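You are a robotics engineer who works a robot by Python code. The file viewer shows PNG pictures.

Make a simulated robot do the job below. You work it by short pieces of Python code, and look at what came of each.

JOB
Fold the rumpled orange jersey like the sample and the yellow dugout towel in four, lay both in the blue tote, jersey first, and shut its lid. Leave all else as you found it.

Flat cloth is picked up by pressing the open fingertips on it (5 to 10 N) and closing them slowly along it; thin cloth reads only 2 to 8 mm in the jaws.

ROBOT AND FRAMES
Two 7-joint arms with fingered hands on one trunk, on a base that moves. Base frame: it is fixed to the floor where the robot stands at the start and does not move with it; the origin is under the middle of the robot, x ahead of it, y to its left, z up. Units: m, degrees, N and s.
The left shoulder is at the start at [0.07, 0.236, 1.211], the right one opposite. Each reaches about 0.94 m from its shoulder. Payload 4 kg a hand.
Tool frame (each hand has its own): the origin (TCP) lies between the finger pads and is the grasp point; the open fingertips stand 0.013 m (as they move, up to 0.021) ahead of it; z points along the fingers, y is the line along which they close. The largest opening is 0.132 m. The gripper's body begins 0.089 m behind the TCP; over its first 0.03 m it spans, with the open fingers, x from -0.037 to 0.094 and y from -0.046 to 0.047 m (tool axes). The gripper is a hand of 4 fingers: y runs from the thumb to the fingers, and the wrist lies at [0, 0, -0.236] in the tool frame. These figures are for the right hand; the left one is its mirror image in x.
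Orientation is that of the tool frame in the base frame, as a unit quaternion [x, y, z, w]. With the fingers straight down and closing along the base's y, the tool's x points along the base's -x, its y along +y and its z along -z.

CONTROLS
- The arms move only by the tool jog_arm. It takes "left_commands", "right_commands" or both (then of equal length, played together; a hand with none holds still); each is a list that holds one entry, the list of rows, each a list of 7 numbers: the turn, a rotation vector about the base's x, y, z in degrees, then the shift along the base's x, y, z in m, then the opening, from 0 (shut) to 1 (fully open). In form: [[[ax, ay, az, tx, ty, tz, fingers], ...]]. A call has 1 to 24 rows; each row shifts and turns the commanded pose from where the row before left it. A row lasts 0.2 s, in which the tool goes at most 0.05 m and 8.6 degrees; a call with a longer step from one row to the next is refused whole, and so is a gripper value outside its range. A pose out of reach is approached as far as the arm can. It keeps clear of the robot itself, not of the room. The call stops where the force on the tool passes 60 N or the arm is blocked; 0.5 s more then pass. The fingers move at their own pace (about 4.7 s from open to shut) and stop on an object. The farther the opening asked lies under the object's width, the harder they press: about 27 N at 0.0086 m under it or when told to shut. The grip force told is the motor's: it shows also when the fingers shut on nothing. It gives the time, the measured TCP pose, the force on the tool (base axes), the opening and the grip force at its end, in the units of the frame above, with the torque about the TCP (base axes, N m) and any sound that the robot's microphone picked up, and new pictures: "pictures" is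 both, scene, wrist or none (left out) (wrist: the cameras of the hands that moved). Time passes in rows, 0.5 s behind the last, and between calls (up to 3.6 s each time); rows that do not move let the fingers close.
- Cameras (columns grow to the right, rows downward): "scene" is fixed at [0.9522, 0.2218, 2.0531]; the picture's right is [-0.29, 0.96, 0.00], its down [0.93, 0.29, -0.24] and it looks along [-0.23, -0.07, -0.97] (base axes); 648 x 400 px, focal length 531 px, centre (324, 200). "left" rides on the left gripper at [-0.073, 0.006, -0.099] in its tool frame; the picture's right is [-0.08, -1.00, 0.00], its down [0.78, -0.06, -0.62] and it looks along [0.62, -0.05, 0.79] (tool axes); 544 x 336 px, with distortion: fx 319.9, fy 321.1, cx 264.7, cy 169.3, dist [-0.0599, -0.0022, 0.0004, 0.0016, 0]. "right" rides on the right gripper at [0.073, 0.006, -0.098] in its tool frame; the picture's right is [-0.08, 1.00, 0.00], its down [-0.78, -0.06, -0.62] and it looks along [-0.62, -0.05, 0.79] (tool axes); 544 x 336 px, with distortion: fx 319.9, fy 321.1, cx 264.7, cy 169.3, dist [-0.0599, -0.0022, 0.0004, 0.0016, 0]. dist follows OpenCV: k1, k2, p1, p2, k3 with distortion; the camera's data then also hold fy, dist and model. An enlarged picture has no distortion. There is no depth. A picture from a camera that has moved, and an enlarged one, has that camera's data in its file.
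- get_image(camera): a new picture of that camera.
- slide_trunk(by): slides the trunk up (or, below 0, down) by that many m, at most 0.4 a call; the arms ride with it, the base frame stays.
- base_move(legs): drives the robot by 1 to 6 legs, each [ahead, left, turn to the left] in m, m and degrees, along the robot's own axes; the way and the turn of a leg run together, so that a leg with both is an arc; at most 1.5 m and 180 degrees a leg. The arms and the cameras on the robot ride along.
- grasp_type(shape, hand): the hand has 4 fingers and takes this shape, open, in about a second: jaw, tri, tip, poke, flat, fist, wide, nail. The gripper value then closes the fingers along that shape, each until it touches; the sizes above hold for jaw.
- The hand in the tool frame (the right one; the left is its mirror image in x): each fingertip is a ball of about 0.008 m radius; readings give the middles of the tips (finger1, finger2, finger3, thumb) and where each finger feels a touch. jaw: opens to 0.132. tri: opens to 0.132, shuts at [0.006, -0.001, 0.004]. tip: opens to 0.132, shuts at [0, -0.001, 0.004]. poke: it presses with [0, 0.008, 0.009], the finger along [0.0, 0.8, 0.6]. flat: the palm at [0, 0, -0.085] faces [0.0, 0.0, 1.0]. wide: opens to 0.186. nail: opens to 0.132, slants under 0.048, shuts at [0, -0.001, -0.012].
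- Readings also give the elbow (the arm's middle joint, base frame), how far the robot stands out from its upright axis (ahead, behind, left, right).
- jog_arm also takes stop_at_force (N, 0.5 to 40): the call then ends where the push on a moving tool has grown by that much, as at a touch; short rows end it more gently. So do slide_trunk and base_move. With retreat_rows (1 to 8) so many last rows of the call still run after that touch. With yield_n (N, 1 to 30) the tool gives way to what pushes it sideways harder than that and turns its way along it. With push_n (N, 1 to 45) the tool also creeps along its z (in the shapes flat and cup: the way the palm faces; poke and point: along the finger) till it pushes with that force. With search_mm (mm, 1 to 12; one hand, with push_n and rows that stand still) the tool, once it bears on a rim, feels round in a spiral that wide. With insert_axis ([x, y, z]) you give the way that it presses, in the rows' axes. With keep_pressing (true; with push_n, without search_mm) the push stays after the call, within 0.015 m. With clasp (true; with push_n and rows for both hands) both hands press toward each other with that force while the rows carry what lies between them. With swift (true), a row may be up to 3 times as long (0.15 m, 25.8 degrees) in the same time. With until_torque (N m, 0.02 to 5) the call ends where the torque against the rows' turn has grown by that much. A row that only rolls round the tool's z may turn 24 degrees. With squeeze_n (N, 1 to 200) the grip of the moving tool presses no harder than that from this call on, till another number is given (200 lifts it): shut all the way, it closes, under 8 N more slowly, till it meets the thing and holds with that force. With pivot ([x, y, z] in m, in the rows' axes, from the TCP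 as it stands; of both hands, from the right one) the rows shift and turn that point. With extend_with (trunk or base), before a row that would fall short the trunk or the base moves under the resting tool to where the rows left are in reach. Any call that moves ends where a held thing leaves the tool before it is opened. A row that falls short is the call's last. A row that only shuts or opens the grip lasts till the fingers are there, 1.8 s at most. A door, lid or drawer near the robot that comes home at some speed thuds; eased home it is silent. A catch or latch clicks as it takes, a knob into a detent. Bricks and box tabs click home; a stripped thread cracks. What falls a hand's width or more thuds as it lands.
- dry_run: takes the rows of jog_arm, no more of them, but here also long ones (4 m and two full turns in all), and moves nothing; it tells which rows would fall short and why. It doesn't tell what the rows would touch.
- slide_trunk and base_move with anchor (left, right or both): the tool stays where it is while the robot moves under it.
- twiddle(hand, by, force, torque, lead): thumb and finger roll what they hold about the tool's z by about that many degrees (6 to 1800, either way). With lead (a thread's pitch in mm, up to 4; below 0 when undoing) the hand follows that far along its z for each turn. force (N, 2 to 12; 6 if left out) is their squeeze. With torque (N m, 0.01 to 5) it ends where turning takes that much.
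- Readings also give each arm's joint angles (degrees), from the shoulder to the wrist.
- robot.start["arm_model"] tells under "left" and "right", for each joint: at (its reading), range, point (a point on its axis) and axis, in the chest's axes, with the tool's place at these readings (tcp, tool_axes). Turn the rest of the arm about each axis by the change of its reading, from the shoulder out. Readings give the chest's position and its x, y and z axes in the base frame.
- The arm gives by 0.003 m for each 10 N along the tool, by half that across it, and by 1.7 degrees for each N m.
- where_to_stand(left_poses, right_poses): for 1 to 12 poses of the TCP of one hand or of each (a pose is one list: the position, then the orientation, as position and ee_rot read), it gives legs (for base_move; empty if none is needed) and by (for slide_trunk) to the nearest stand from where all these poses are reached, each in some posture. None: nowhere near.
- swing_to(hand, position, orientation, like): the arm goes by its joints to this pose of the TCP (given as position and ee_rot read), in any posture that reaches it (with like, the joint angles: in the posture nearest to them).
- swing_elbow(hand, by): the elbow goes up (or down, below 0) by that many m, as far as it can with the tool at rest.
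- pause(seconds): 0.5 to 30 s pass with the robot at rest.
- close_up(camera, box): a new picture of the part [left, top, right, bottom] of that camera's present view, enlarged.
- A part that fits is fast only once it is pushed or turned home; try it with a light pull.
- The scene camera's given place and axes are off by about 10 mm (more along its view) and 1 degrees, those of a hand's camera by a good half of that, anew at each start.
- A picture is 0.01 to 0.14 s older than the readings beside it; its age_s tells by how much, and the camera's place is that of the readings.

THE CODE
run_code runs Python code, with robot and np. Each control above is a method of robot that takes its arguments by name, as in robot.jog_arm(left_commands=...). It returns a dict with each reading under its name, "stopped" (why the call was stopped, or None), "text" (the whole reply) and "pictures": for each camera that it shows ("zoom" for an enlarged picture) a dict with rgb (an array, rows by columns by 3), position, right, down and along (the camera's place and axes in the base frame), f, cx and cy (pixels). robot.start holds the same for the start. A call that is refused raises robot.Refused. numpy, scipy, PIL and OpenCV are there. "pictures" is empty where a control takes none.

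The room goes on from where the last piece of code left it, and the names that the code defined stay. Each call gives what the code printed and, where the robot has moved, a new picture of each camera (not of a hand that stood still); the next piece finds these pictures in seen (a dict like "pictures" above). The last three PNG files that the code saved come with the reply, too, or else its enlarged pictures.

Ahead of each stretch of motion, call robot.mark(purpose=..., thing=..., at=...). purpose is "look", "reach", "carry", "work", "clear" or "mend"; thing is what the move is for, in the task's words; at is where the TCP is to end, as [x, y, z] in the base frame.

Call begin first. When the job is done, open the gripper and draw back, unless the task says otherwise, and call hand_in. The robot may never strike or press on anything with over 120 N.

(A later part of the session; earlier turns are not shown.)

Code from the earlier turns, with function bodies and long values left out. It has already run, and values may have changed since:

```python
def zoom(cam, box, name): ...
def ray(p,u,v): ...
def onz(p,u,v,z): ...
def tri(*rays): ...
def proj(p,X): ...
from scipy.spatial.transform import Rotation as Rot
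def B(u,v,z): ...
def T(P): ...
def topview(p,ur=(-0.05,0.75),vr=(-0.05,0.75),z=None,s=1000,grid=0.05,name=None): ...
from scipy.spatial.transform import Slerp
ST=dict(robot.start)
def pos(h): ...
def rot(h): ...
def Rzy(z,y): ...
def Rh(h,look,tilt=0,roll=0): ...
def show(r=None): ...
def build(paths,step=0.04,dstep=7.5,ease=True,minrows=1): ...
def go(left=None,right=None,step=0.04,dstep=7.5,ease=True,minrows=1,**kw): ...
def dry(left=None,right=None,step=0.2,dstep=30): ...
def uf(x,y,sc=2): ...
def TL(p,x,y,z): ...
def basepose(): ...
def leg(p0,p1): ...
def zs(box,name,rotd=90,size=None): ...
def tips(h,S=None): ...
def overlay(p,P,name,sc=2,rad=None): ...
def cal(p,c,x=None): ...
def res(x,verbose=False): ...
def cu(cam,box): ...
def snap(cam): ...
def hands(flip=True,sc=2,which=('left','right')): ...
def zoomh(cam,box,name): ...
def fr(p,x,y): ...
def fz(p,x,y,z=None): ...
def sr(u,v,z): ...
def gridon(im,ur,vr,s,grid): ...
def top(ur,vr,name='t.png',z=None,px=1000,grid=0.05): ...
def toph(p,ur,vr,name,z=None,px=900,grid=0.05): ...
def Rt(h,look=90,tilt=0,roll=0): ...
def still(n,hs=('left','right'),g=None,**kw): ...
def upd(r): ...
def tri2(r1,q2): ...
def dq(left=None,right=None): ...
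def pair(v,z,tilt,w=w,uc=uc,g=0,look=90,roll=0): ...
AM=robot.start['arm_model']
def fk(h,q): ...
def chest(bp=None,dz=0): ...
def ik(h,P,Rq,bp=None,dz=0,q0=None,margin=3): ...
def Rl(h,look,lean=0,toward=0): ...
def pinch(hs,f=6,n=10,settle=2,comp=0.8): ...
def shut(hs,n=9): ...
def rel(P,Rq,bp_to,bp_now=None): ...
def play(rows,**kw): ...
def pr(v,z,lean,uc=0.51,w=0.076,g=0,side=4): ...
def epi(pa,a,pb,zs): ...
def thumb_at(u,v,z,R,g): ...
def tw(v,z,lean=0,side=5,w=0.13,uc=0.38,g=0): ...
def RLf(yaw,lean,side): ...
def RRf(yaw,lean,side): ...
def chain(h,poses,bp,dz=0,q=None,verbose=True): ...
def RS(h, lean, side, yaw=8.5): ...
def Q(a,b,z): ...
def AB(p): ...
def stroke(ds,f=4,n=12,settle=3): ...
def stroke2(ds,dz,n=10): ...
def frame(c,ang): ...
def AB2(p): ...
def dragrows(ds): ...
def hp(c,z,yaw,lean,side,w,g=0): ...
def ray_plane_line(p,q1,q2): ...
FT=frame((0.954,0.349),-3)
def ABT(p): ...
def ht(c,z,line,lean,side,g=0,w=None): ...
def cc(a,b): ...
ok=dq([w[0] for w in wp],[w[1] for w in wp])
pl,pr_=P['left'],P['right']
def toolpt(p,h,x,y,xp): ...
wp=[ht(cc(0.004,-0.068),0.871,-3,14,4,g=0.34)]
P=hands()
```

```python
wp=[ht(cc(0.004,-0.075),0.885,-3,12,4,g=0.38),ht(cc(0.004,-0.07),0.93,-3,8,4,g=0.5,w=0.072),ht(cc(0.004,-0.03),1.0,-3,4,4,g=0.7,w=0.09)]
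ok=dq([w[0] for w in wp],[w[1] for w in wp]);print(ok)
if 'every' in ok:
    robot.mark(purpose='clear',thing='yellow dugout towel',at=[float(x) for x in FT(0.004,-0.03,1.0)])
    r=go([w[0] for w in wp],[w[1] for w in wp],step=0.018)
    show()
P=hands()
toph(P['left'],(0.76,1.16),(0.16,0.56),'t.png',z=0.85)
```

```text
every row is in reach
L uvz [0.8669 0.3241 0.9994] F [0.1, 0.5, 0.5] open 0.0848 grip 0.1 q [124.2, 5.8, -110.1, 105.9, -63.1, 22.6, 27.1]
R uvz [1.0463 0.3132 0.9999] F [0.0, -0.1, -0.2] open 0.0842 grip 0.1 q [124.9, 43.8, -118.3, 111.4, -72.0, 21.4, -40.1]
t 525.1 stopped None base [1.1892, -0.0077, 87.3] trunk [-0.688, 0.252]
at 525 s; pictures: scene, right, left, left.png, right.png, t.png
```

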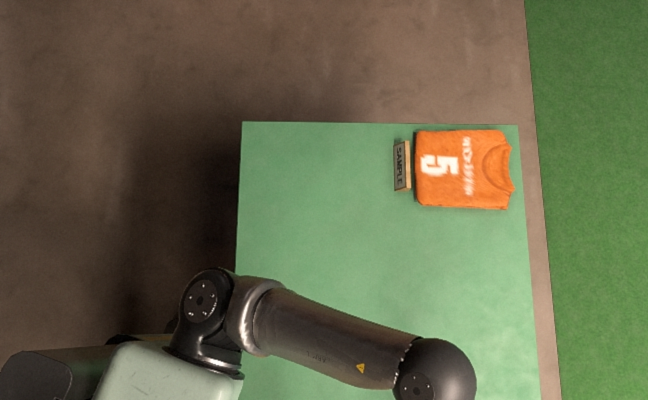

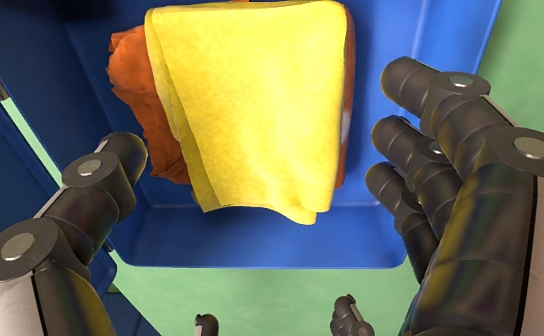

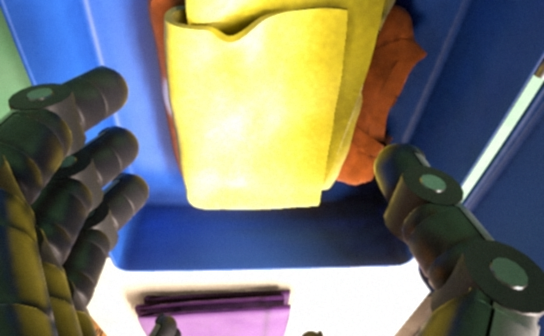

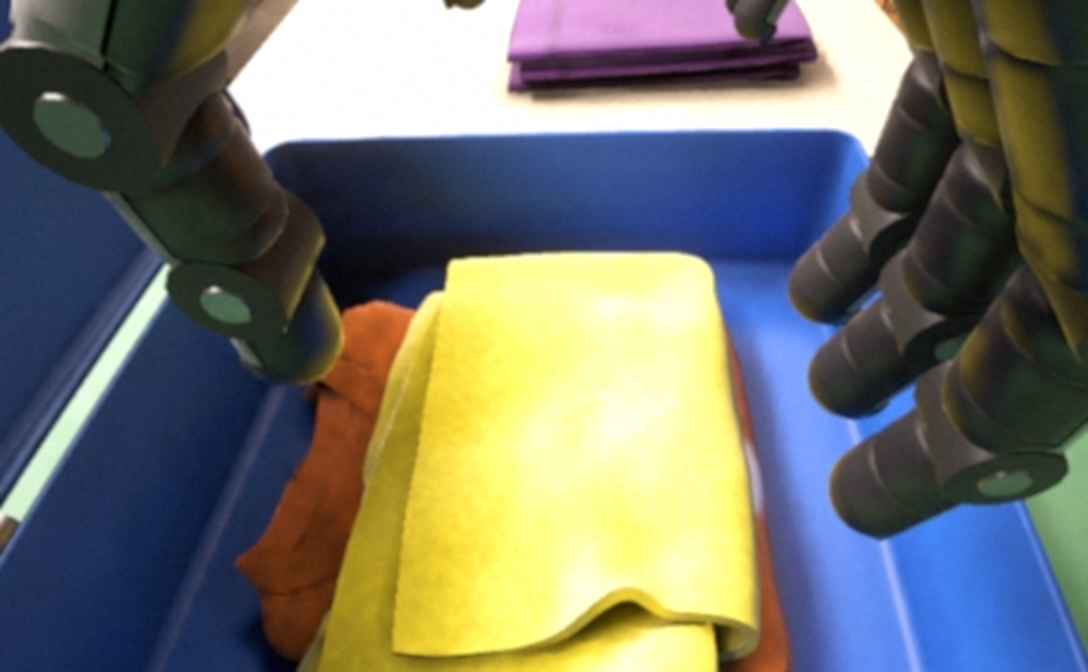

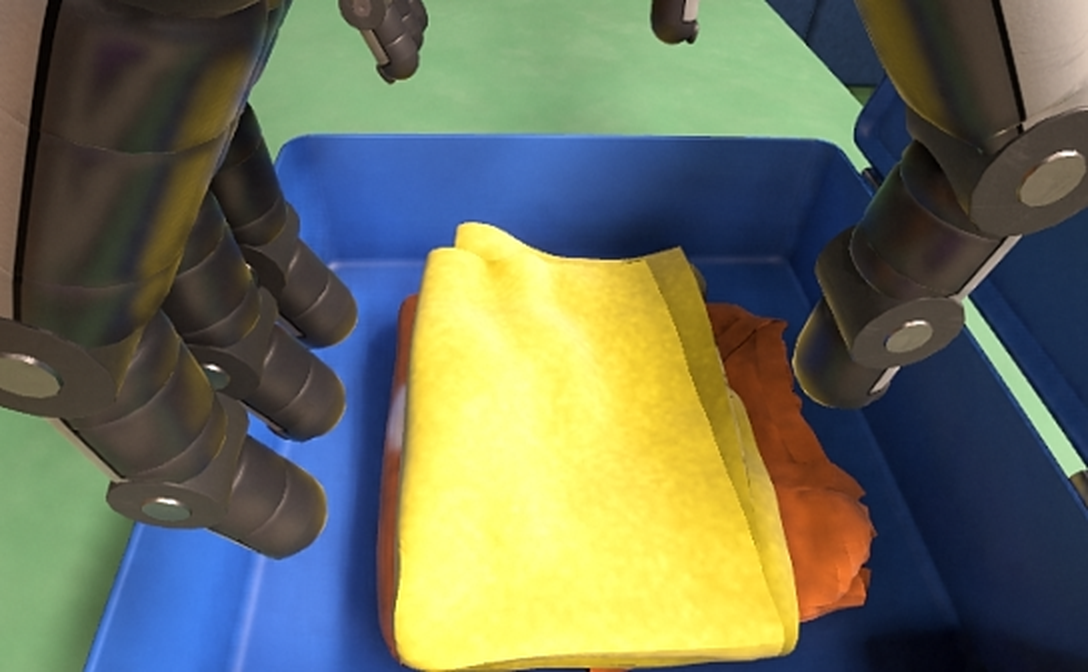

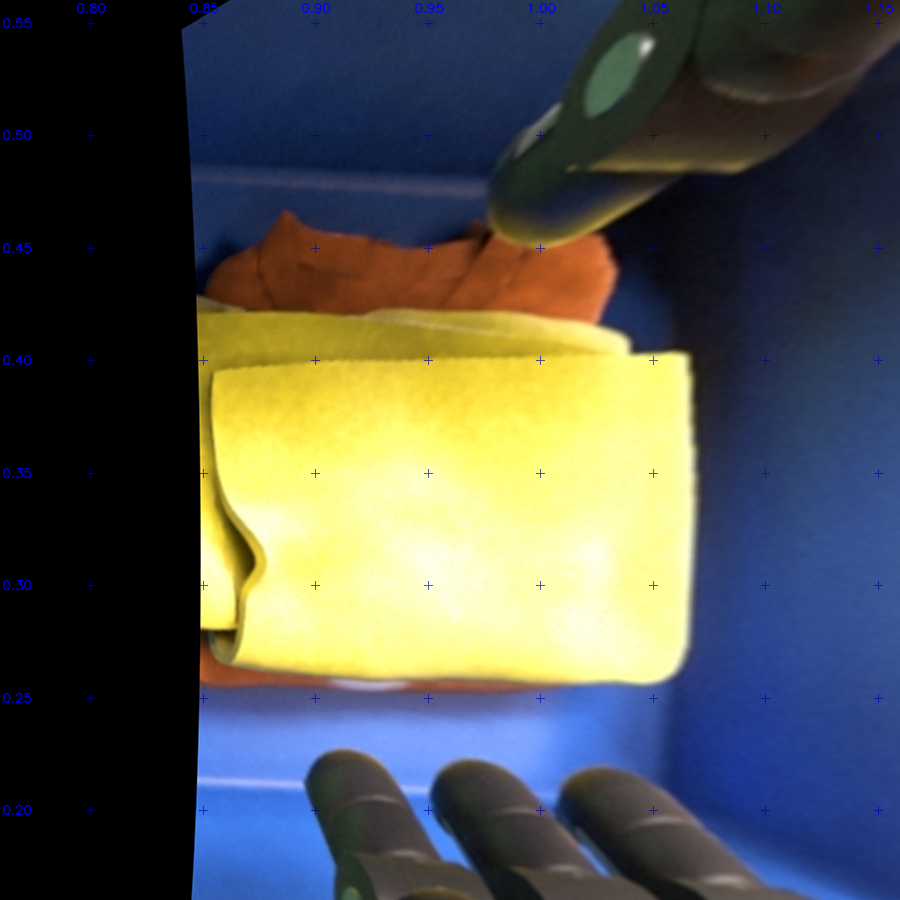

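```python
pl,pr_=P['left'],P['right']
def fa(p,x,y,a):
    o,d=fr(p,x,y);o_=np.array(ABT(T(o)));e=np.array(ABT(T(o+d)))-o_
    return (o_+e*(a-o_[0])/e[0]).round(3)
for a in(-0.10,-0.11,-0.12): print(a,fa(pr_,470,223,a),fa(pr_,680,247,a),fa(pr_,645,260,a),fa(pr_,435,250,a))
for nm,ql,qr in[('top layer far-left corner',(393,654),(645,260)),('top far-right',(450,260),(785,652)),('near right',(705,260),(405,662)),('near-left outer',(757,640),(432,252))]:
    X,e=tri(fr(pl,*ql),fr(pr_,*qr));print(nm,ABT(T(X)),np.round(e,4))
zr=zoomh('right',[380,180,760,420],'zr.png');zl=zoomh('left',[280,420,820,672],'zl.png')
toph(P['right'],(0.76,1.16),(0.16,0.56),'t.png',z=0.855)
```

```text
-0.1 [-0.1   -0.059  0.886] [-0.1    0.057  0.871] [-0.1    0.039  0.862] [-0.1   -0.078  0.868]
-0.11 [-0.11  -0.059  0.879] [-0.11   0.061  0.863] [-0.11   0.042  0.853] [-0.11  -0.079  0.86 ]
-0.12 [-0.12  -0.06   0.871] [-0.12   0.065  0.855] [-0.12   0.045  0.844] [-0.12  -0.081  0.852]
top layer far-left corner (-0.104, 0.039, 0.858) [0.0011 0.0011]
top far-right (0.108, 0.06, 0.851) [0.0001 0.0001]
near right (0.104, -0.081, 0.854) [0.0026 0.0026]
near-left outer (-0.097, -0.082, 0.871) [0.002 0.002]
at 525 s; pictures: zr.png, zl.png, t.png
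```

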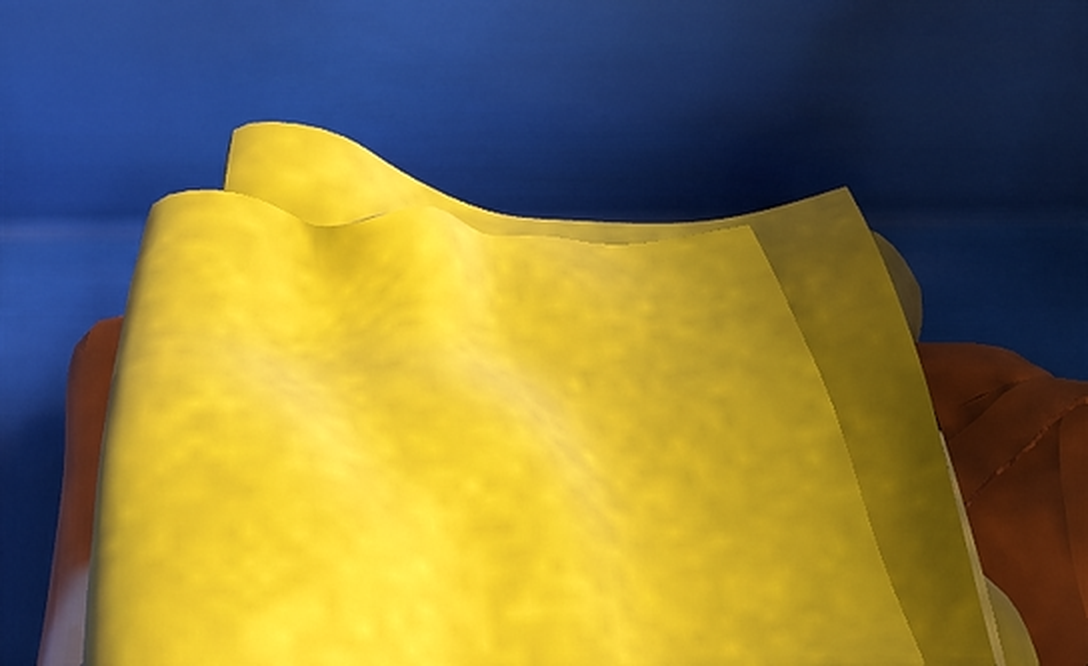

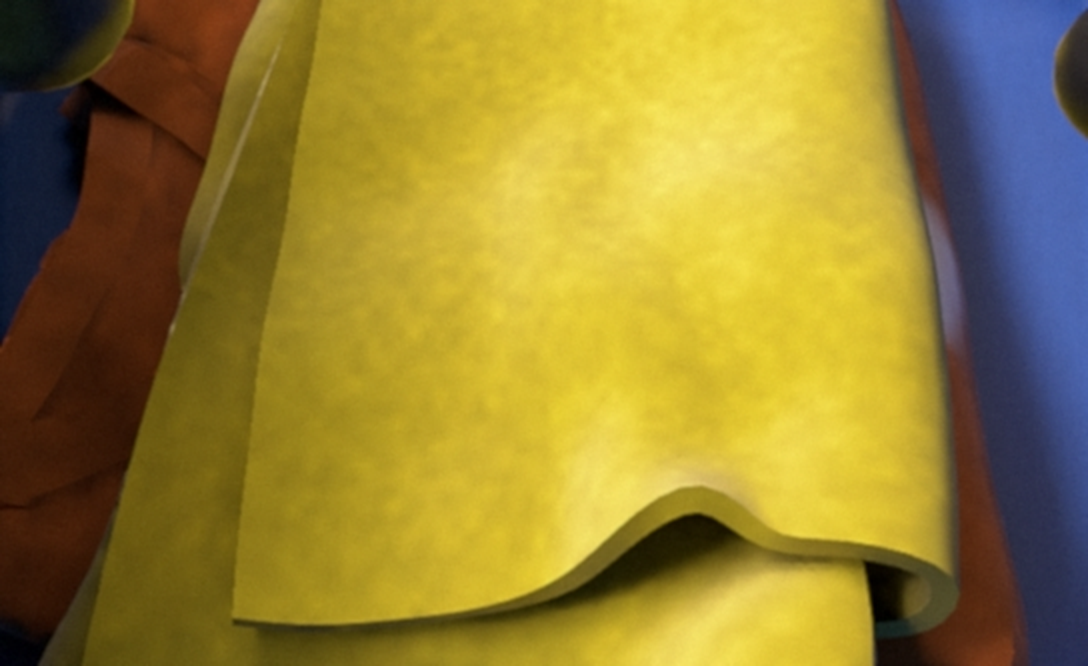

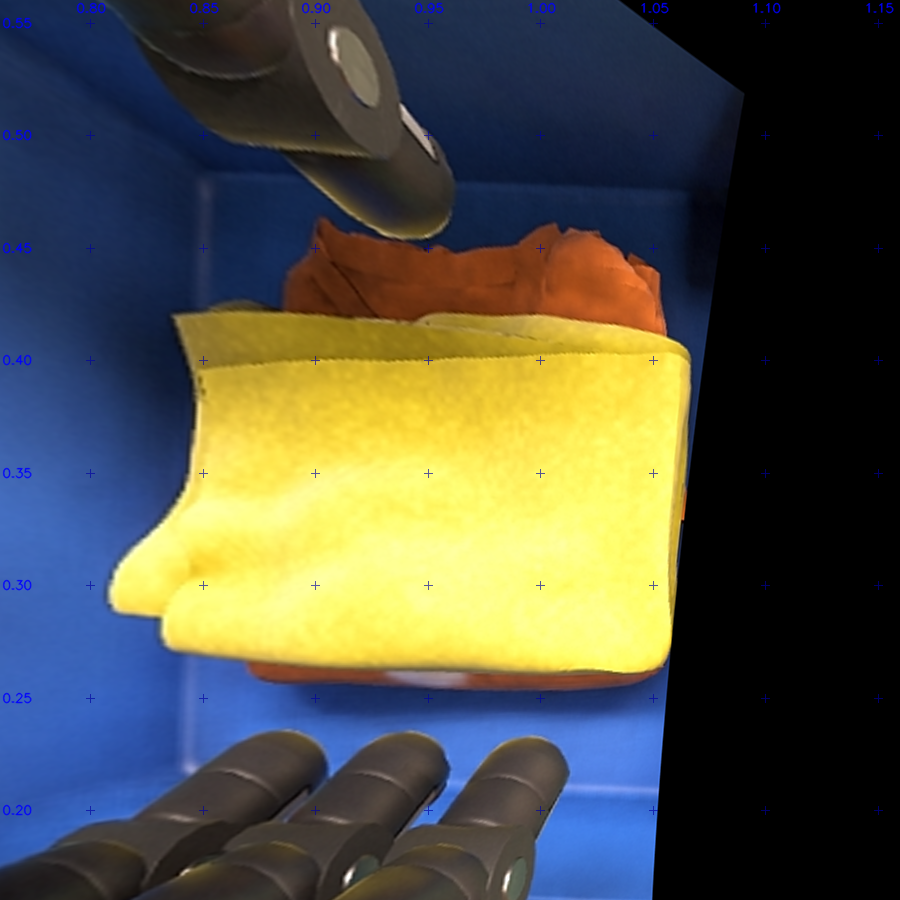

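```python
Aa=FT(1,0,0)-FT(0,0,0);Bb=FT(0,1,0)-FT(0,0,0);Zz=np.array([0,0,1.])
HB,HZ=0.170,0.906
def lidax(th):
    t=np.radians(th);return -np.cos(t)*Bb+np.sin(t)*Zz, np.sin(t)*Bb+np.cos(t)*Zz
def lidP(th,a,r,n=0):
    e,nn=lidax(th);return FT(a,HB,HZ)+r*e+n*nn
def lidR(th,phi=0,psi=0,fingers_in=True):
    e,nn=lidax(th)
    z=np.cos(np.radians(phi))*Aa-np.sin(np.radians(phi))*e
    z=np.cos(np.radians(psi))*z+np.sin(np.radians(psi))*nn
    y=-nn if fingers_in else nn
    y=y-z*(y@z);y/=np.linalg.norm(y)
    return Rot.from_matrix(np.c_[np.cross(y,z),y,z])
print(AM['left']['range'],ST['chest position'],ST['stands out'])
bp=basepose()
for fin in(True,False):
  for phi0,psi0,phi1,psi1 in[(0,0,0,0),(20,20,15,-15),(45,20,20,-20)]:
    ths=[110,90,70,50,30,15,3];ps=[]
    for th in ths:
        s=(110-th)/107
        ps.append((lidP(th,-0.14,0.28),lidR(th,phi0+(phi1-phi0)*s,psi0+(psi1-psi0)*s,fin)))
    print(fin,phi0,psi0,phi1,psi1)
    for th,o in zip(ths,chain('left',ps,bp)): print('  ',th,float(o[0]),float(o[1]),o[2],o[3])
```

```text
[[-66.0, 170.0], [-23.0, 147.0], [-147.0, 147.0], [2.0, 144.0], [-84.0, 84.0], [-115.0, 115.0], [-172.0, 172.0]] [1.1891, -0.0027, 1.2082] [0.59, 0.29, 0.31, 0.54]
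True 0 0 0 0
   110 0.0 0.0 [81.0, 44.0, -80.0, 72.0, -9.0, 47.0, 10.0] [0.36, 0.36, 1.17]
   90 0.0 0.0 [82.0, 56.0, -82.0, 97.0, -5.0, 33.0, -5.0] [0.29, 0.33, 1.18]
   70 0.0 0.0 [80.0, 64.0, -85.0, 117.0, -1.0, 21.0, -26.0] [0.25, 0.3, 1.18]
   50 0.0 0.0 [74.0, 69.0, -90.0, 131.0, 4.0, 12.0, -54.0] [0.23, 0.28, 1.17]
   30 0.0 0.0 [64.0, 68.0, -98.0, 136.0, 12.0, 8.0, -90.0] [0.23, 0.27, 1.14]
   15 0.0 0.0 [56.0, 65.0, -104.0, 133.0, 18.0, 11.0, -116.0] [0.24, 0.27, 1.1]
   3 0.0 0.0 [51.0, 60.0, -107.0, 126.0, 22.0, 15.0, -133.0] [0.25, 0.27, 1.08]
True 20 20 15 -15
   110 0.0 0.0 [106.0, 45.0, -101.0, 83.0, -25.0, 27.0, 14.0] [0.35, 0.35, 1.28]
   90 0.0 0.0 [108.0, 57.0, -100.0, 108.0, -18.0, 13.0, 2.0] [0.28, 0.32, 1.27]
   70 0.0 0.0 [106.0, 65.0, -102.0, 127.0, -13.0, 1.0, -16.0] [0.25, 0.3, 1.25]
   50 0.0 0.0 [100.0, 69.0, -106.0, 141.0, -5.0, -9.0, -42.0] [0.23, 0.28, 1.23]
   30 13.5 5.4 [110.0, 58.0, -144.0, 141.0, 24.0, -8.0, -78.0] [0.27, 0.32, 1.25]
   15 10.0 3.8 [92.0, 54.0, -144.0, 141.0, 35.0, -14.0, -110.0] [0.29, 0.33, 1.19]
   3 0.0 0.0 [80.0, 49.0, -144.0, 140.0, 44.0, -20.0, -133.0] [0.31, 0.34, 1.14]
True 45 20 20 -20
   110 0.0 0.0 [120.0, 27.0, -116.0, 64.0, -43.0, 45.0, 3.0] [0.44, 0.35, 1.36]
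   90 0.0 0.0 [120.0, 46.0, -102.0, 100.0, -42.0, 19.0, 3.0] [0.34, 0.33, 1.34]
   70 0.0 0.0 [111.0, 57.0, -91.0, 125.0, -41.0, 0.0, -5.0] [0.28, 0.32, 1.29]
   50 3.0 1.1 [48.0, 36.0, -20.0, 141.0, -81.0, -20.0, -26.0] [0.37, 0.32, 1.04]
   30 24.3 9.0 [18.0, 23.0, -5.0, 141.0, -81.0, -19.0, -72.0] [0.39, 0.2, 0.91]
   15 20.6 7.1 [-8.0, 5.0, 4.0, 141.0, -81.0, -25.0, -116.0] [0.44, 0.04, 0.86]
   3 5.1 1.5 [-21.0, -8.0, 8.0, 141.0, -81.0, -32.0, -147.0] [0.49, -0.06, 0.88]
False 0 0 0 0
   110 0.0 0.0 [102.0, 37.0, -130.0, 66.0, 46.0, 40.0, -131.0] [0.39, 0.37, 1.25]
   90 0.0 0.0 [118.0, 45.0, -143.0, 95.0, 43.0, 27.0, -160.0] [0.34, 0.34, 1.31]
   70 23.3 17.7 [119.0, 45.0, -144.0, 101.0, 46.0, 34.0, -169.0] [0.33, 0.34, 1.31]
   50 53.1 38.3 [101.0, 32.0, -144.0, 80.0, 81.0, 50.0, -169.0] [0.41, 0.38, 1.24]
   30 74.5 53.8 [44.0, 19.0, -63.0, 60.0, 81.0, 112.0, -169.0] [0.47, 0.3, 0.98]
   15 75.2 61.5 [40.0, 19.0, -66.0, 59.0, 81.0, 112.0, -169.0] [0.47, 0.28, 0.96]
   3 77.3 70.1 [40.0, 19.0, -71.0, 54.0, 81.0, 112.0, -169.0] [0.47, 0.28, 0.96]
False 20 20 15 -15
   110 0.0 0.0 [128.0, 35.0, -144.0, 84.0, 14.0, 28.0, -141.0] [0.38, 0.33, 1.37]
   90 0.0 0.0 [136.0, 45.0, -144.0, 108.0, 11.0, 13.0, -163.0] [0.32, 0.3, 1.38]
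   70 14.8 12.6 [147.0, 47.0, -144.0, 128.0, 2.0, -2.0, -169.0] [0.3, 0.27, 1.4]
   50 31.4 23.6 [155.0, 33.0, -144.0, 141.0, -4.0, -18.0, -169.0] [0.36, 0.24, 1.47]
   30 69.5 30.4 [154.0, 2.0, -144.0, 141.0, -1.0, -32.0, -169.0] [0.54, 0.2, 1.51]
   15 37.7 10.8 [104.0, -6.0, -144.0, 141.0, -81.0, -112.0, -130.0] [0.64, 0.34, 1.27]
   3 15.0 9.4 [96.0, -3.0, -144.0, 141.0, -81.0, -112.0, -149.0] [0.63, 0.35, 1.22]
False 45 20 20 -20
   110 0.0 0.0 [131.0, 22.0, -144.0, 69.0, -5.0, 50.0, -149.0] [0.46, 0.33, 1.4]
   90 0.0 0.0 [145.0, 34.0, -144.0, 102.0, -6.0, 25.0, -160.0] [0.37, 0.28, 1.44]
   70 4.2 3.5 [153.0, 41.0, -144.0, 126.0, -7.0, 3.0, -169.0] [0.32, 0.25, 1.44]
   50 18.5 13.2 [157.0, 30.0, -144.0, 141.0, -8.0, -15.0, -169.0] [0.37, 0.22, 1.48]
   30 55.5 23.6 [156.0, 4.0, -144.0, 141.0, -3.0, -25.0, -169.0] [0.52, 0.19, 1.52]
   15 36.2 10.6 [102.0, -5.0, -144.0, 141.0, -81.0, -112.0, -131.0] [0.63, 0.35, 1.26]
   3 12.8 6.7 [96.0, -3.0, -144.0, 141.0, -81.0, -110.0, -148.0] [0.63, 0.35, 1.22]
at 525 s; pictures: none, as the robot has not moved
```

```python
Rpre=lidR(110);Ppre=lidP(110,-0.235,0.27)
sl=Slerp([0,1],Rot.concatenate([rot('left'),Rpre]))
Lm=(FT(-0.205,0.06,1.05),sl(0.28),0.6)
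Rm=(B(1.215,0.215,1.09),Rl('right',158,18,158),0.8)
print(T(Ppre),T(Lm[0]))
print(chain('left',[Lm[:2],(Ppre,Rpre)],basepose()));print(chain('right',[Rm[:2]],basepose()))
ok=dq([Lm],[Rm]);print(ok)
print(T(ST['right_elbow']),T(ST['left_elbow']))
```

```text
[0.73305216 0.62328485 1.15971701] [0.7524211  0.41964664 1.05      ]
[(np.float64(0.0), np.float64(0.0), [124.0, 46.0, -114.0, 114.0, -52.0, 23.0, 8.0], [0.33, 0.32, 1.35]), (np.float64(0.0), np.float64(0.0), [80.0, 55.0, -82.0, 74.0, -7.0, 54.0, 11.0], [0.3, 0.34, 1.18])]
[(np.float64(4.4), np.float64(1.0), [152.0, 61.0, -144.0, 97.0, -81.0, 41.0, -59.0], [1.24, -0.11, 1.36])]
every row is in reach
[1.20378454 0.0354658  1.3513    ] [0.56475938 0.32278629 1.3961    ]
at 525 s; pictures: scene
```

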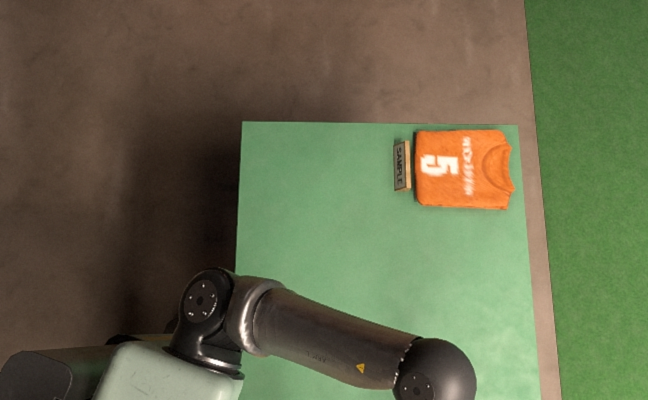

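```python
Rm=(B(1.195,0.19,1.06),Rl('right',152,14,130),0.8)
print(chain('right',[Rm[:2]],basepose()))
ok=dq([Lm],[Rm]);print(ok)
if 'every' in ok:
    robot.mark(purpose='reach',thing='lid of the blue tote',at=[float(x) for x in lidP(110,-0.14,0.27)])
    r=go([Lm],[Rm],step=0.035)
    show()
P=hands()
```

```text
[(np.float64(4.5), np.float64(0.0), [159.0, 70.0, -144.0, 113.0, -81.0, 28.0, -43.0], [1.25, -0.15, 1.32])]
every row is in reach
L uvz [0.7516 0.42   1.0498] F [-0.4, 0.0, 0.4] open 0.08 grip 0.1 q [124.8, 46.0, -113.9, 115.5, -51.5, 23.4, 8.4]
R uvz [1.1948 0.1908 1.0595] F [0.3, 0.2, -0.1] open 0.1054 grip 0.0 q [159.7, 72.9, -142.6, 114.4, -84.1, 26.9, -44.0]
t 527.2 stopped None base [1.1892, -0.0077, 87.3] trunk [-0.688, 0.252]
at 527 s; pictures: scene, right, left, left.png, right.png
```

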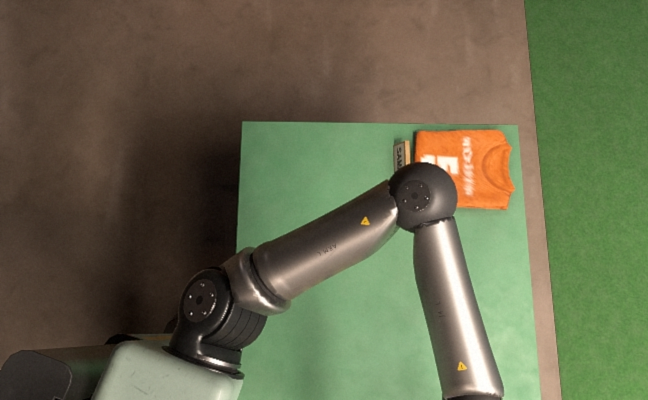

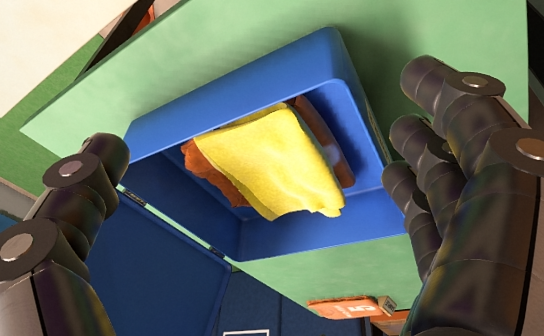

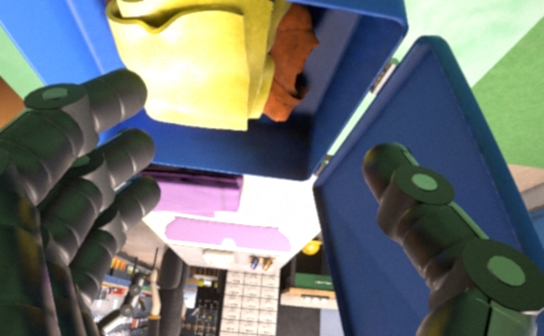

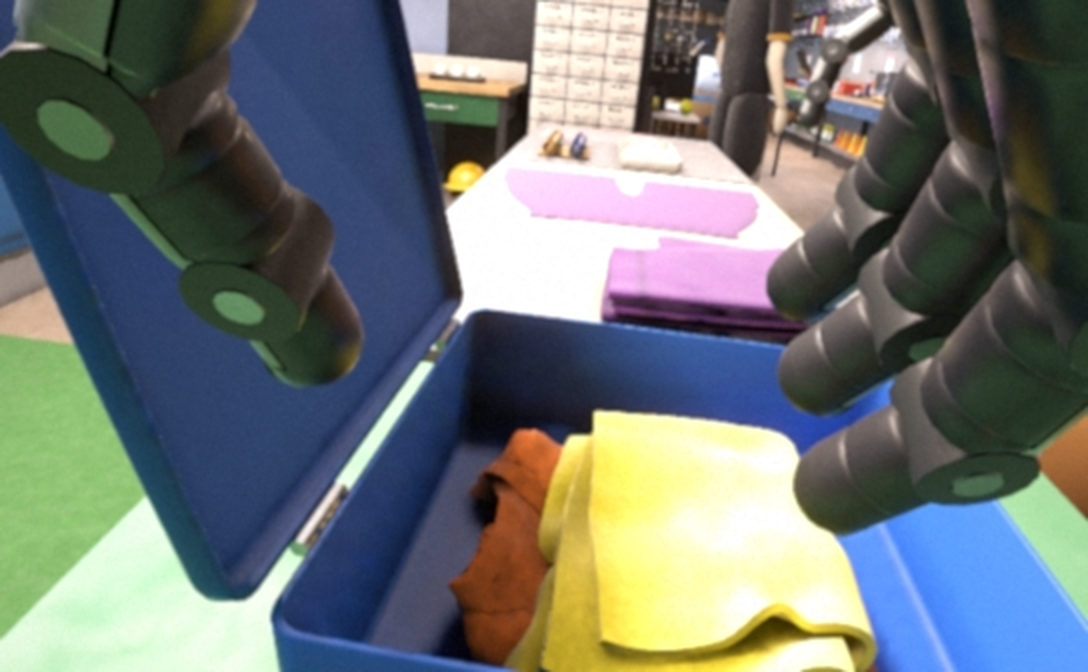

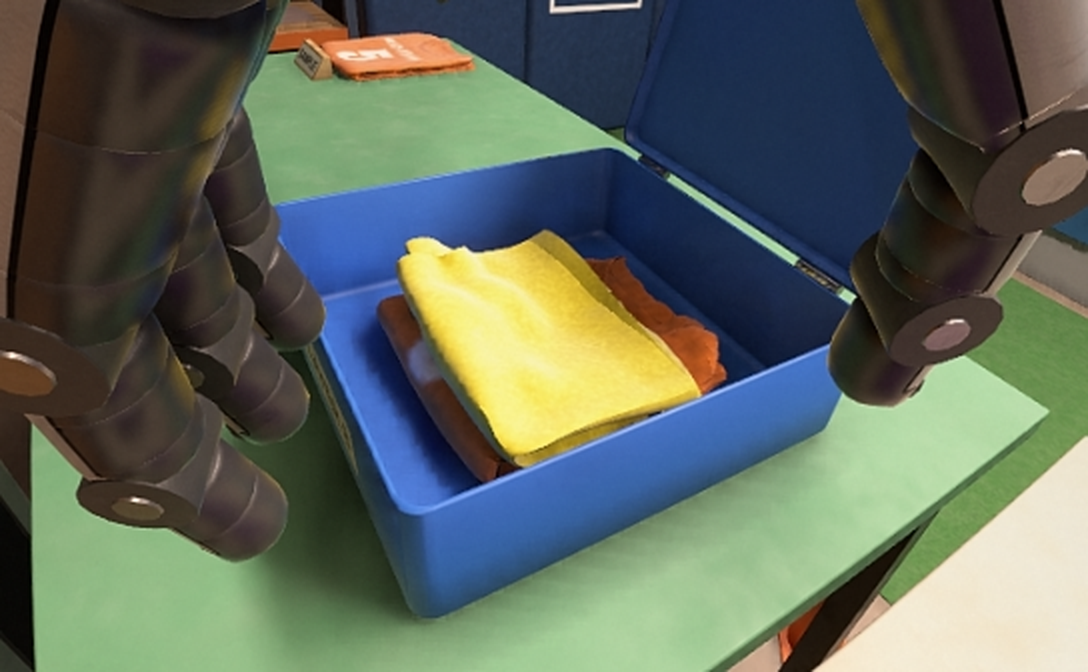

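```python
pl,pr_=P['left'],P['right']
zr=zoomh('right',[350,210,770,500],'zr.png');zl=zoomh('left',[430,390,900,672],'zl.png');zl2=zoomh('left',[60,380,460,660],'zl2.png')
for a in(-0.15,-0.157,-0.164):
    pts=np.array([fa(pl,*q,a) for q in[(45,185),(130,405),(222,580)]]);d=pts[0]-pts[-1]
    print(a,pts.tolist(),np.degrees(np.arctan2(d[2],-d[1])).round(1))
    pts=np.array([fa(pl,*q,a) for q in[(3,190),(95,390),(195,583)]]);d=pts[0]-pts[-1]
    print('   outer',pts.tolist(),np.degrees(np.arctan2(d[2],-d[1])).round(1))
    pts=np.array([fa(pr_,*q,a) for q in[(668,3),(627,130)]]);d=pts[0]-pts[-1]
    print('   rightcam',pts.tolist(),np.degrees(np.arctan2(d[2],-d[1])).round(1))
for nm,ql,qr in[('hingeL',(320,518),(654,166)),('hingeR',(443,340),(818,276))]:
    X,e=tri(fr(pl,*ql),fr(pr_,*qr));print(nm,ABT(T(X)),np.round(e,4))
```

```text
-0.15 [[-0.15, 0.225, 1.053], [-0.15, 0.211, 0.98], [-0.15, 0.189, 0.906]] 103.8
   outer [[-0.15, 0.241, 1.05], [-0.15, 0.224, 0.984], [-0.15, 0.201, 0.902]] 105.1
   rightcam [[-0.15, 0.188, 1.035], [-0.15, 0.164, 0.924]] 102.2
-0.157 [[-0.157, 0.217, 1.055], [-0.157, 0.204, 0.985], [-0.157, 0.183, 0.915]] 103.7
   outer [[-0.157, 0.233, 1.052], [-0.157, 0.216, 0.989], [-0.157, 0.194, 0.91]] 105.4
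   rightcam [[-0.157, 0.194, 1.034], [-0.157, 0.169, 0.921]] 102.5
-0.164 [[-0.164, 0.21, 1.057], [-0.164, 0.197, 0.991], [-0.164, 0.177, 0.923]] 103.8
   outer [[-0.164, 0.225, 1.054], [-0.164, 0.209, 0.994], [-0.164, 0.188, 0.919]] 105.3
   rightcam [[-0.164, 0.2, 1.032], [-0.164, 0.175, 0.918]] 102.4
hingeL (-0.108, 0.169, 0.905) [0.0004 0.0004]
hingeR (0.089, 0.174, 0.902) [0.0005 0.0005]
at 527 s; pictures: zr.png, zl.png, zl2.png
```

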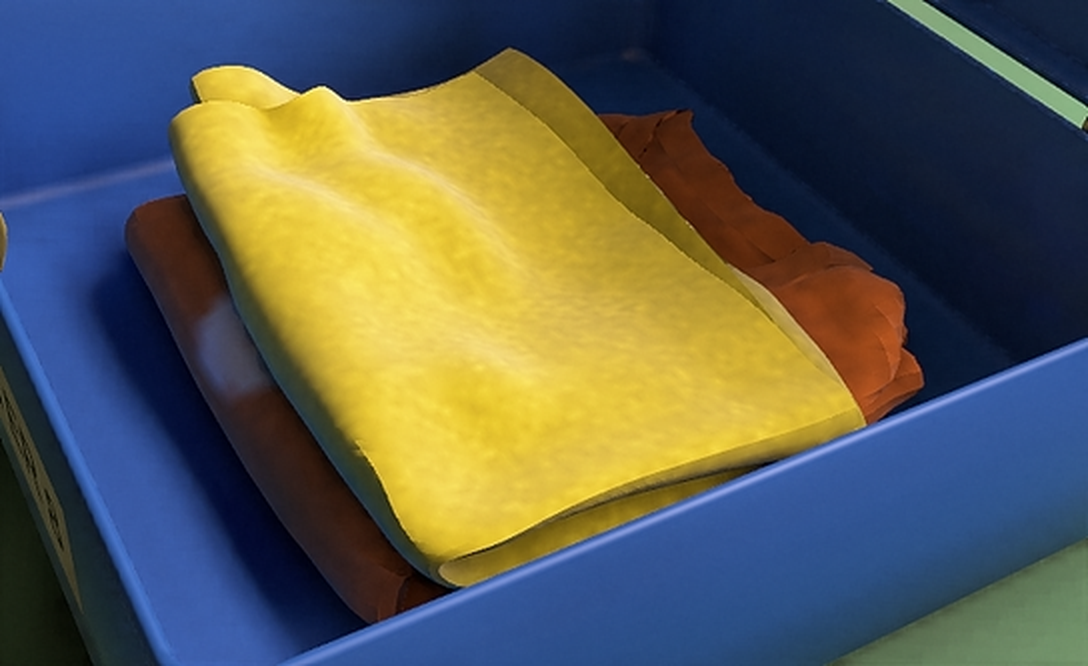

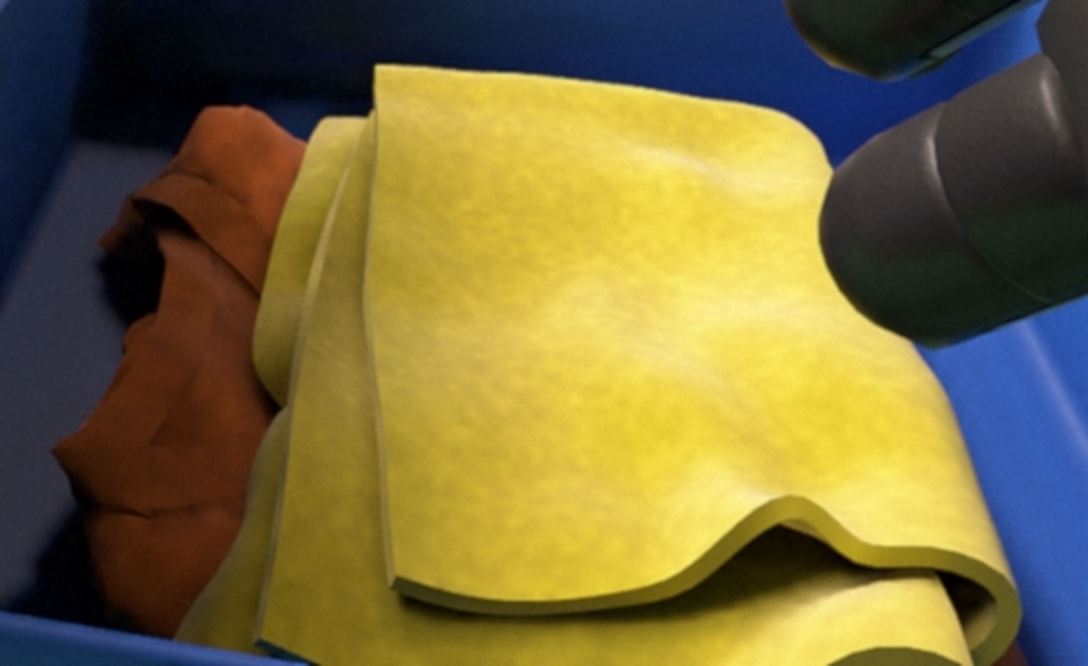

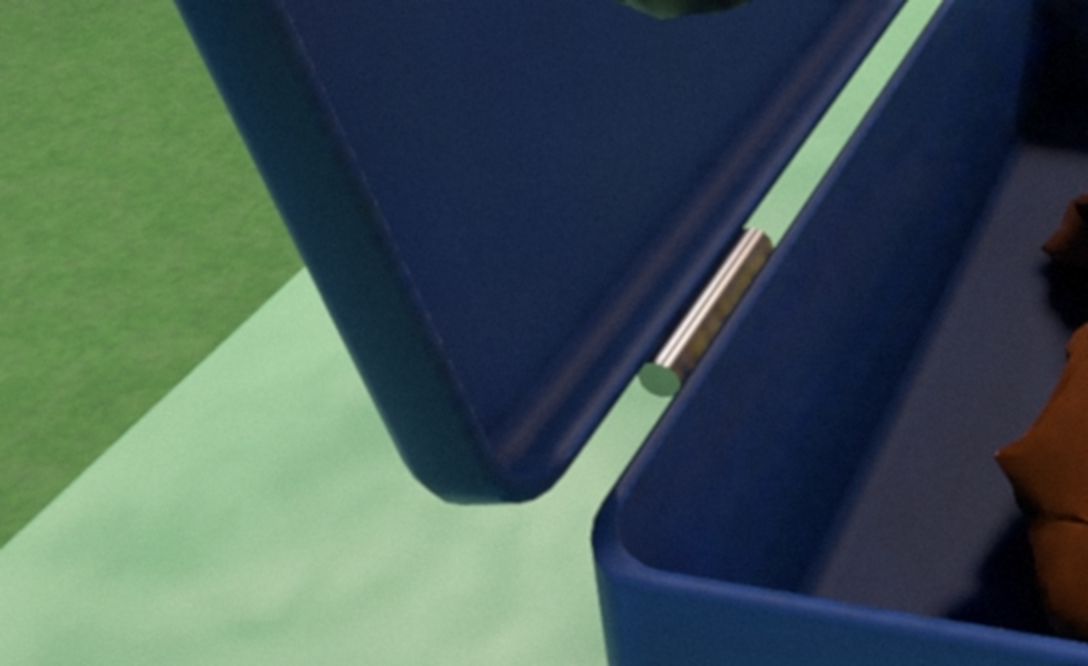

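```python
HB,HZ=0.170,0.904
Lp=[(lidP(104,-0.225,0.28,0.007),lidR(104),0.55)]
ok=dq(Lp);print(ok)
if 'every' in ok:
    r=go(Lp,step=0.035)
    show()
P=hands()
```

```text
every row is in reach
L uvz [0.7413 0.605  1.1744] F [-0.8, -1.2, -0.1] open 0.0724 grip 0.1 q [87.4, 58.0, -91.5, 82.3, 2.4, 49.6, 12.4]
R uvz [1.1938 0.1908 1.0598] F [0.4, 0.2, -0.2] open 0.1054 grip 0.0 q [159.7, 72.9, -142.5, 114.6, -84.2, 26.8, -43.9]
t 529.6 stopped None base [1.1892, -0.0077, 87.3] trunk [-0.688, 0.252]
at 530 s; pictures: scene, left, left.png, right.png
```

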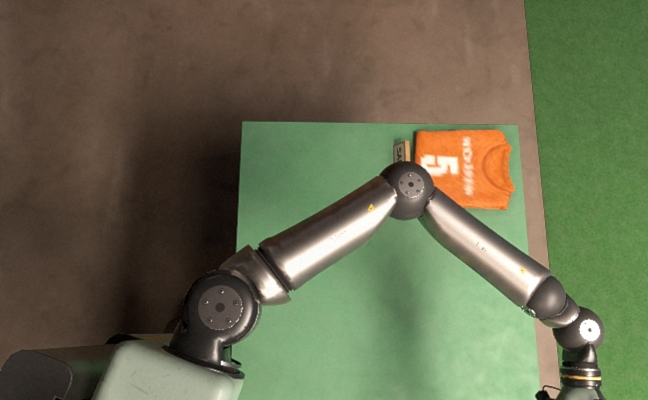

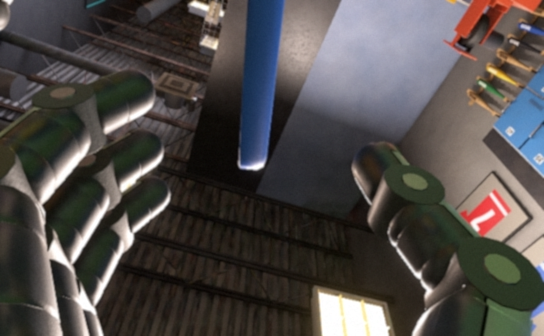

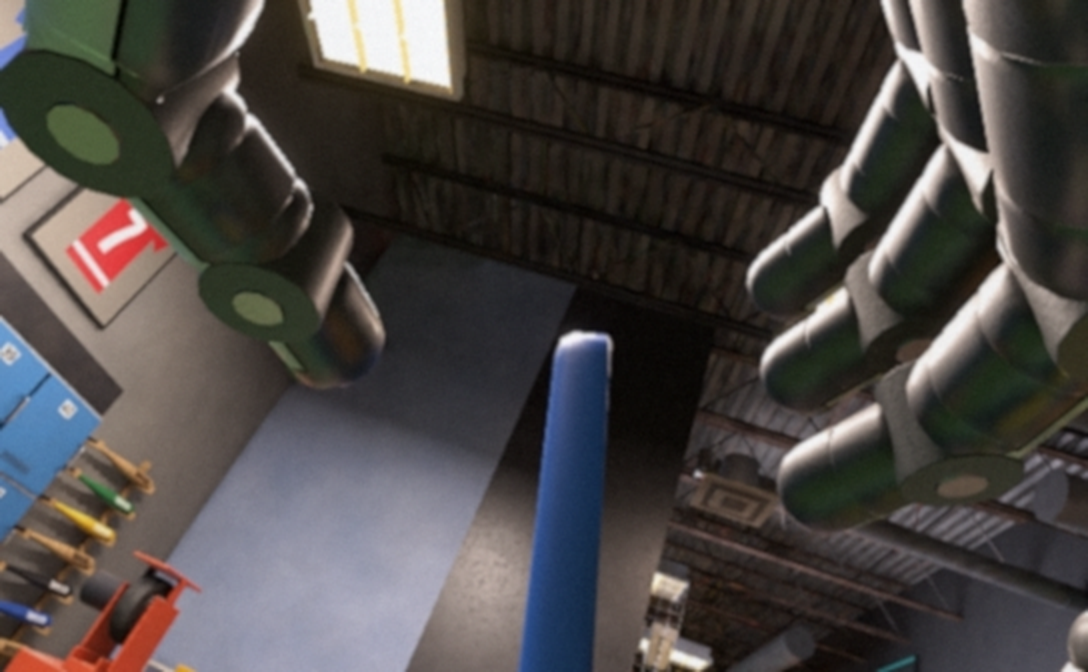

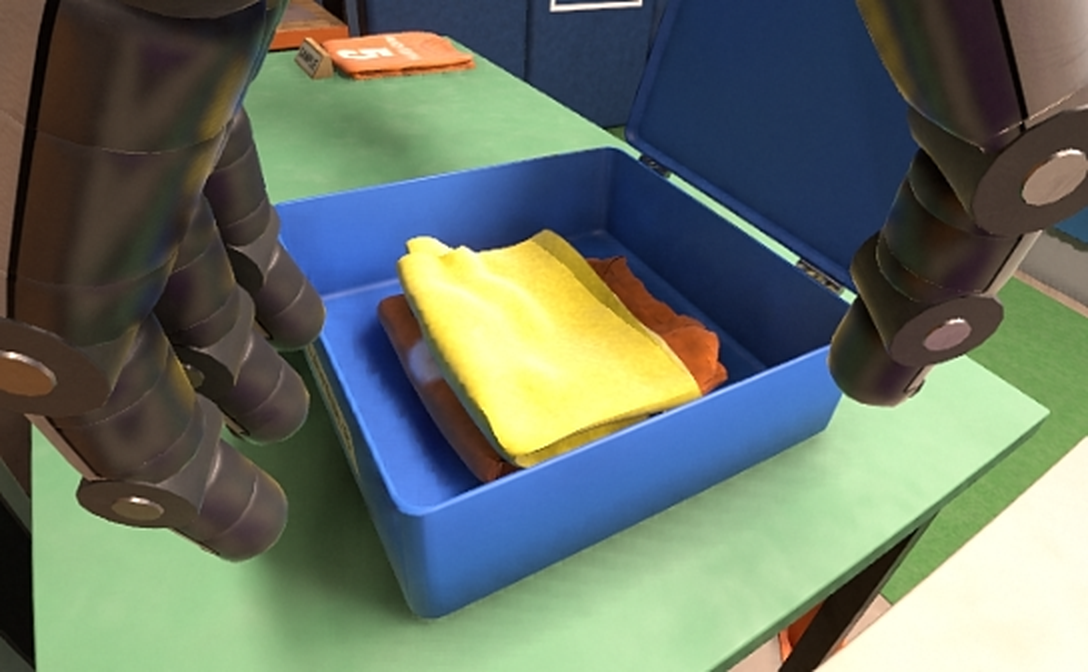

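```python
pl2=P['left']
def plane(p,q1,q2):
    o,d1=fr(p,*q1);_,d2=fr(p,*q2);n=np.cross(d1,d2);return o,n/np.linalg.norm(n)
def lidc(X,th=104):
    e,nn=lidax(th);d=X-FT(0,HB,HZ);return np.array([d@Aa,d@e,d@nn]).round(4)
for nm,(q1,q2),qs in[('inner',((45,185),(222,580)),[(611,350),(604,500),(592,665)]),('outer',((3,190),(195,583)),[(556,350),(537,500),(521,665)])]:
    o0,n0=plane(pl,q1,q2)
    for q in qs:
        o,d=fr(pl2,*q);X=o+d*((o0-o)@n0)/(d@n0);print(nm,lidc(X))
for a in(-0.16,-0.166):
    for q in[(585,333),(611,350),(556,350),(592,665),(521,665)]:
        o,d=fr(pl2,*q);X=o+d*((FT(a,0,0)-o)@Aa)/(d@Aa);print(a,q,lidc(X))
print(lidc(pos('left')),[lidc(t) for t in tips('left')])
```

```text
inner [-0.168   0.3225 -0.0028]
inner [-0.1677  0.2758 -0.0025]
inner [-0.1668  0.2376 -0.0014]
outer [-0.1696  0.32    0.0132]
outer [-0.1679  0.2744  0.0143]
outer [-0.1676  0.2362  0.0141]
-0.16 (585, 333) [-0.16    0.3345  0.0052]
-0.16 (611, 350) [-0.16    0.3284 -0.0032]
-0.16 (556, 350) [-0.16    0.3271  0.0138]
-0.16 (592, 665) [-0.16    0.2388 -0.0016]
-0.16 (521, 665) [-0.16    0.2375  0.0146]
-0.166 (585, 333) [-0.166   0.3298  0.0052]
-0.166 (611, 350) [-0.166   0.324  -0.0029]
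-0.166 (556, 350) [-0.166   0.3227  0.0135]
-0.166 (592, 665) [-0.166   0.2377 -0.0014]
-0.166 (521, 665) [-0.166   0.2365  0.0142]
[-0.2258  0.2804  0.0068] [array([-0.2212,  0.2573, -0.0383]), array([-0.2215,  0.2802, -0.0372]), array([-0.2207,  0.3039, -0.0371]), array([-0.222 ,  0.2805,  0.0522])]
at 530 s; pictures: none, as the robot has not moved
```

```python
Lp=[(lidP(104,-0.150,0.28,0.006),lidR(104),0.30)]
arc=[(lidP(t,-0.150,0.28,0.006),lidR(t),0.168) for t in np.linspace(104,4,11)[1:]]
ok=dq(Lp+arc);print(ok)
if 'every' in ok:
    r=go(Lp,step=0.016);r=still(4,('left',),g=0.168);show();print(ST.get('left_touch'))
    if not r['stopped'] and np.linalg.norm(ST['left_contact_force'])<5:
        robot.mark(purpose='work',thing='lid of the blue tote',at=[float(x) for x in lidP(3,-0.165,0.28,0.006)])
        r=go([(lidP(t,-0.150,0.28,0.006),lidR(t),0.168) for t in(96,88,80,72)],step=0.02,dstep=4.5);show();print(ST.get('left_touch'))
P=hands()
```

```text
every row is in reach
L uvz [0.8172 0.5995 1.174 ] F [-1.0, -1.2, -0.4] open 0.022 grip 0.0 q [88.0, 49.9, -93.0, 81.4, 4.4, 42.4, 12.9]
R uvz [1.1941 0.1909 1.0597] F [0.1, 0.1, 0.0] open 0.1054 grip 0.1 q [159.6, 72.9, -142.5, 114.6, -84.1, 26.7, -43.9]
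t 532.9 stopped None base [1.1892, -0.0077, 87.3] trunk [-0.688, 0.252]
None
L uvz [0.8096 0.4465 1.172 ] F [-1.2, -1.7, -0.2] open 0.0226 grip 0.0 q [92.4, 64.8, -99.7, 116.2, 6.1, 22.9, -20.7]
R uvz [1.194  0.1909 1.0597] F [0.0, 0.2, -0.1] open 0.1054 grip 0.1 q [159.5, 72.8, -142.5, 114.5, -84.0, 26.8, -43.9]
t 535.2 stopped None base [1.1892, -0.0077, 87.3] trunk [-0.688, 0.252]
[None, None, [0.0241, 0.0118, 0.0052], None]
at 535 s; pictures: scene, left, left.png, right.png
```

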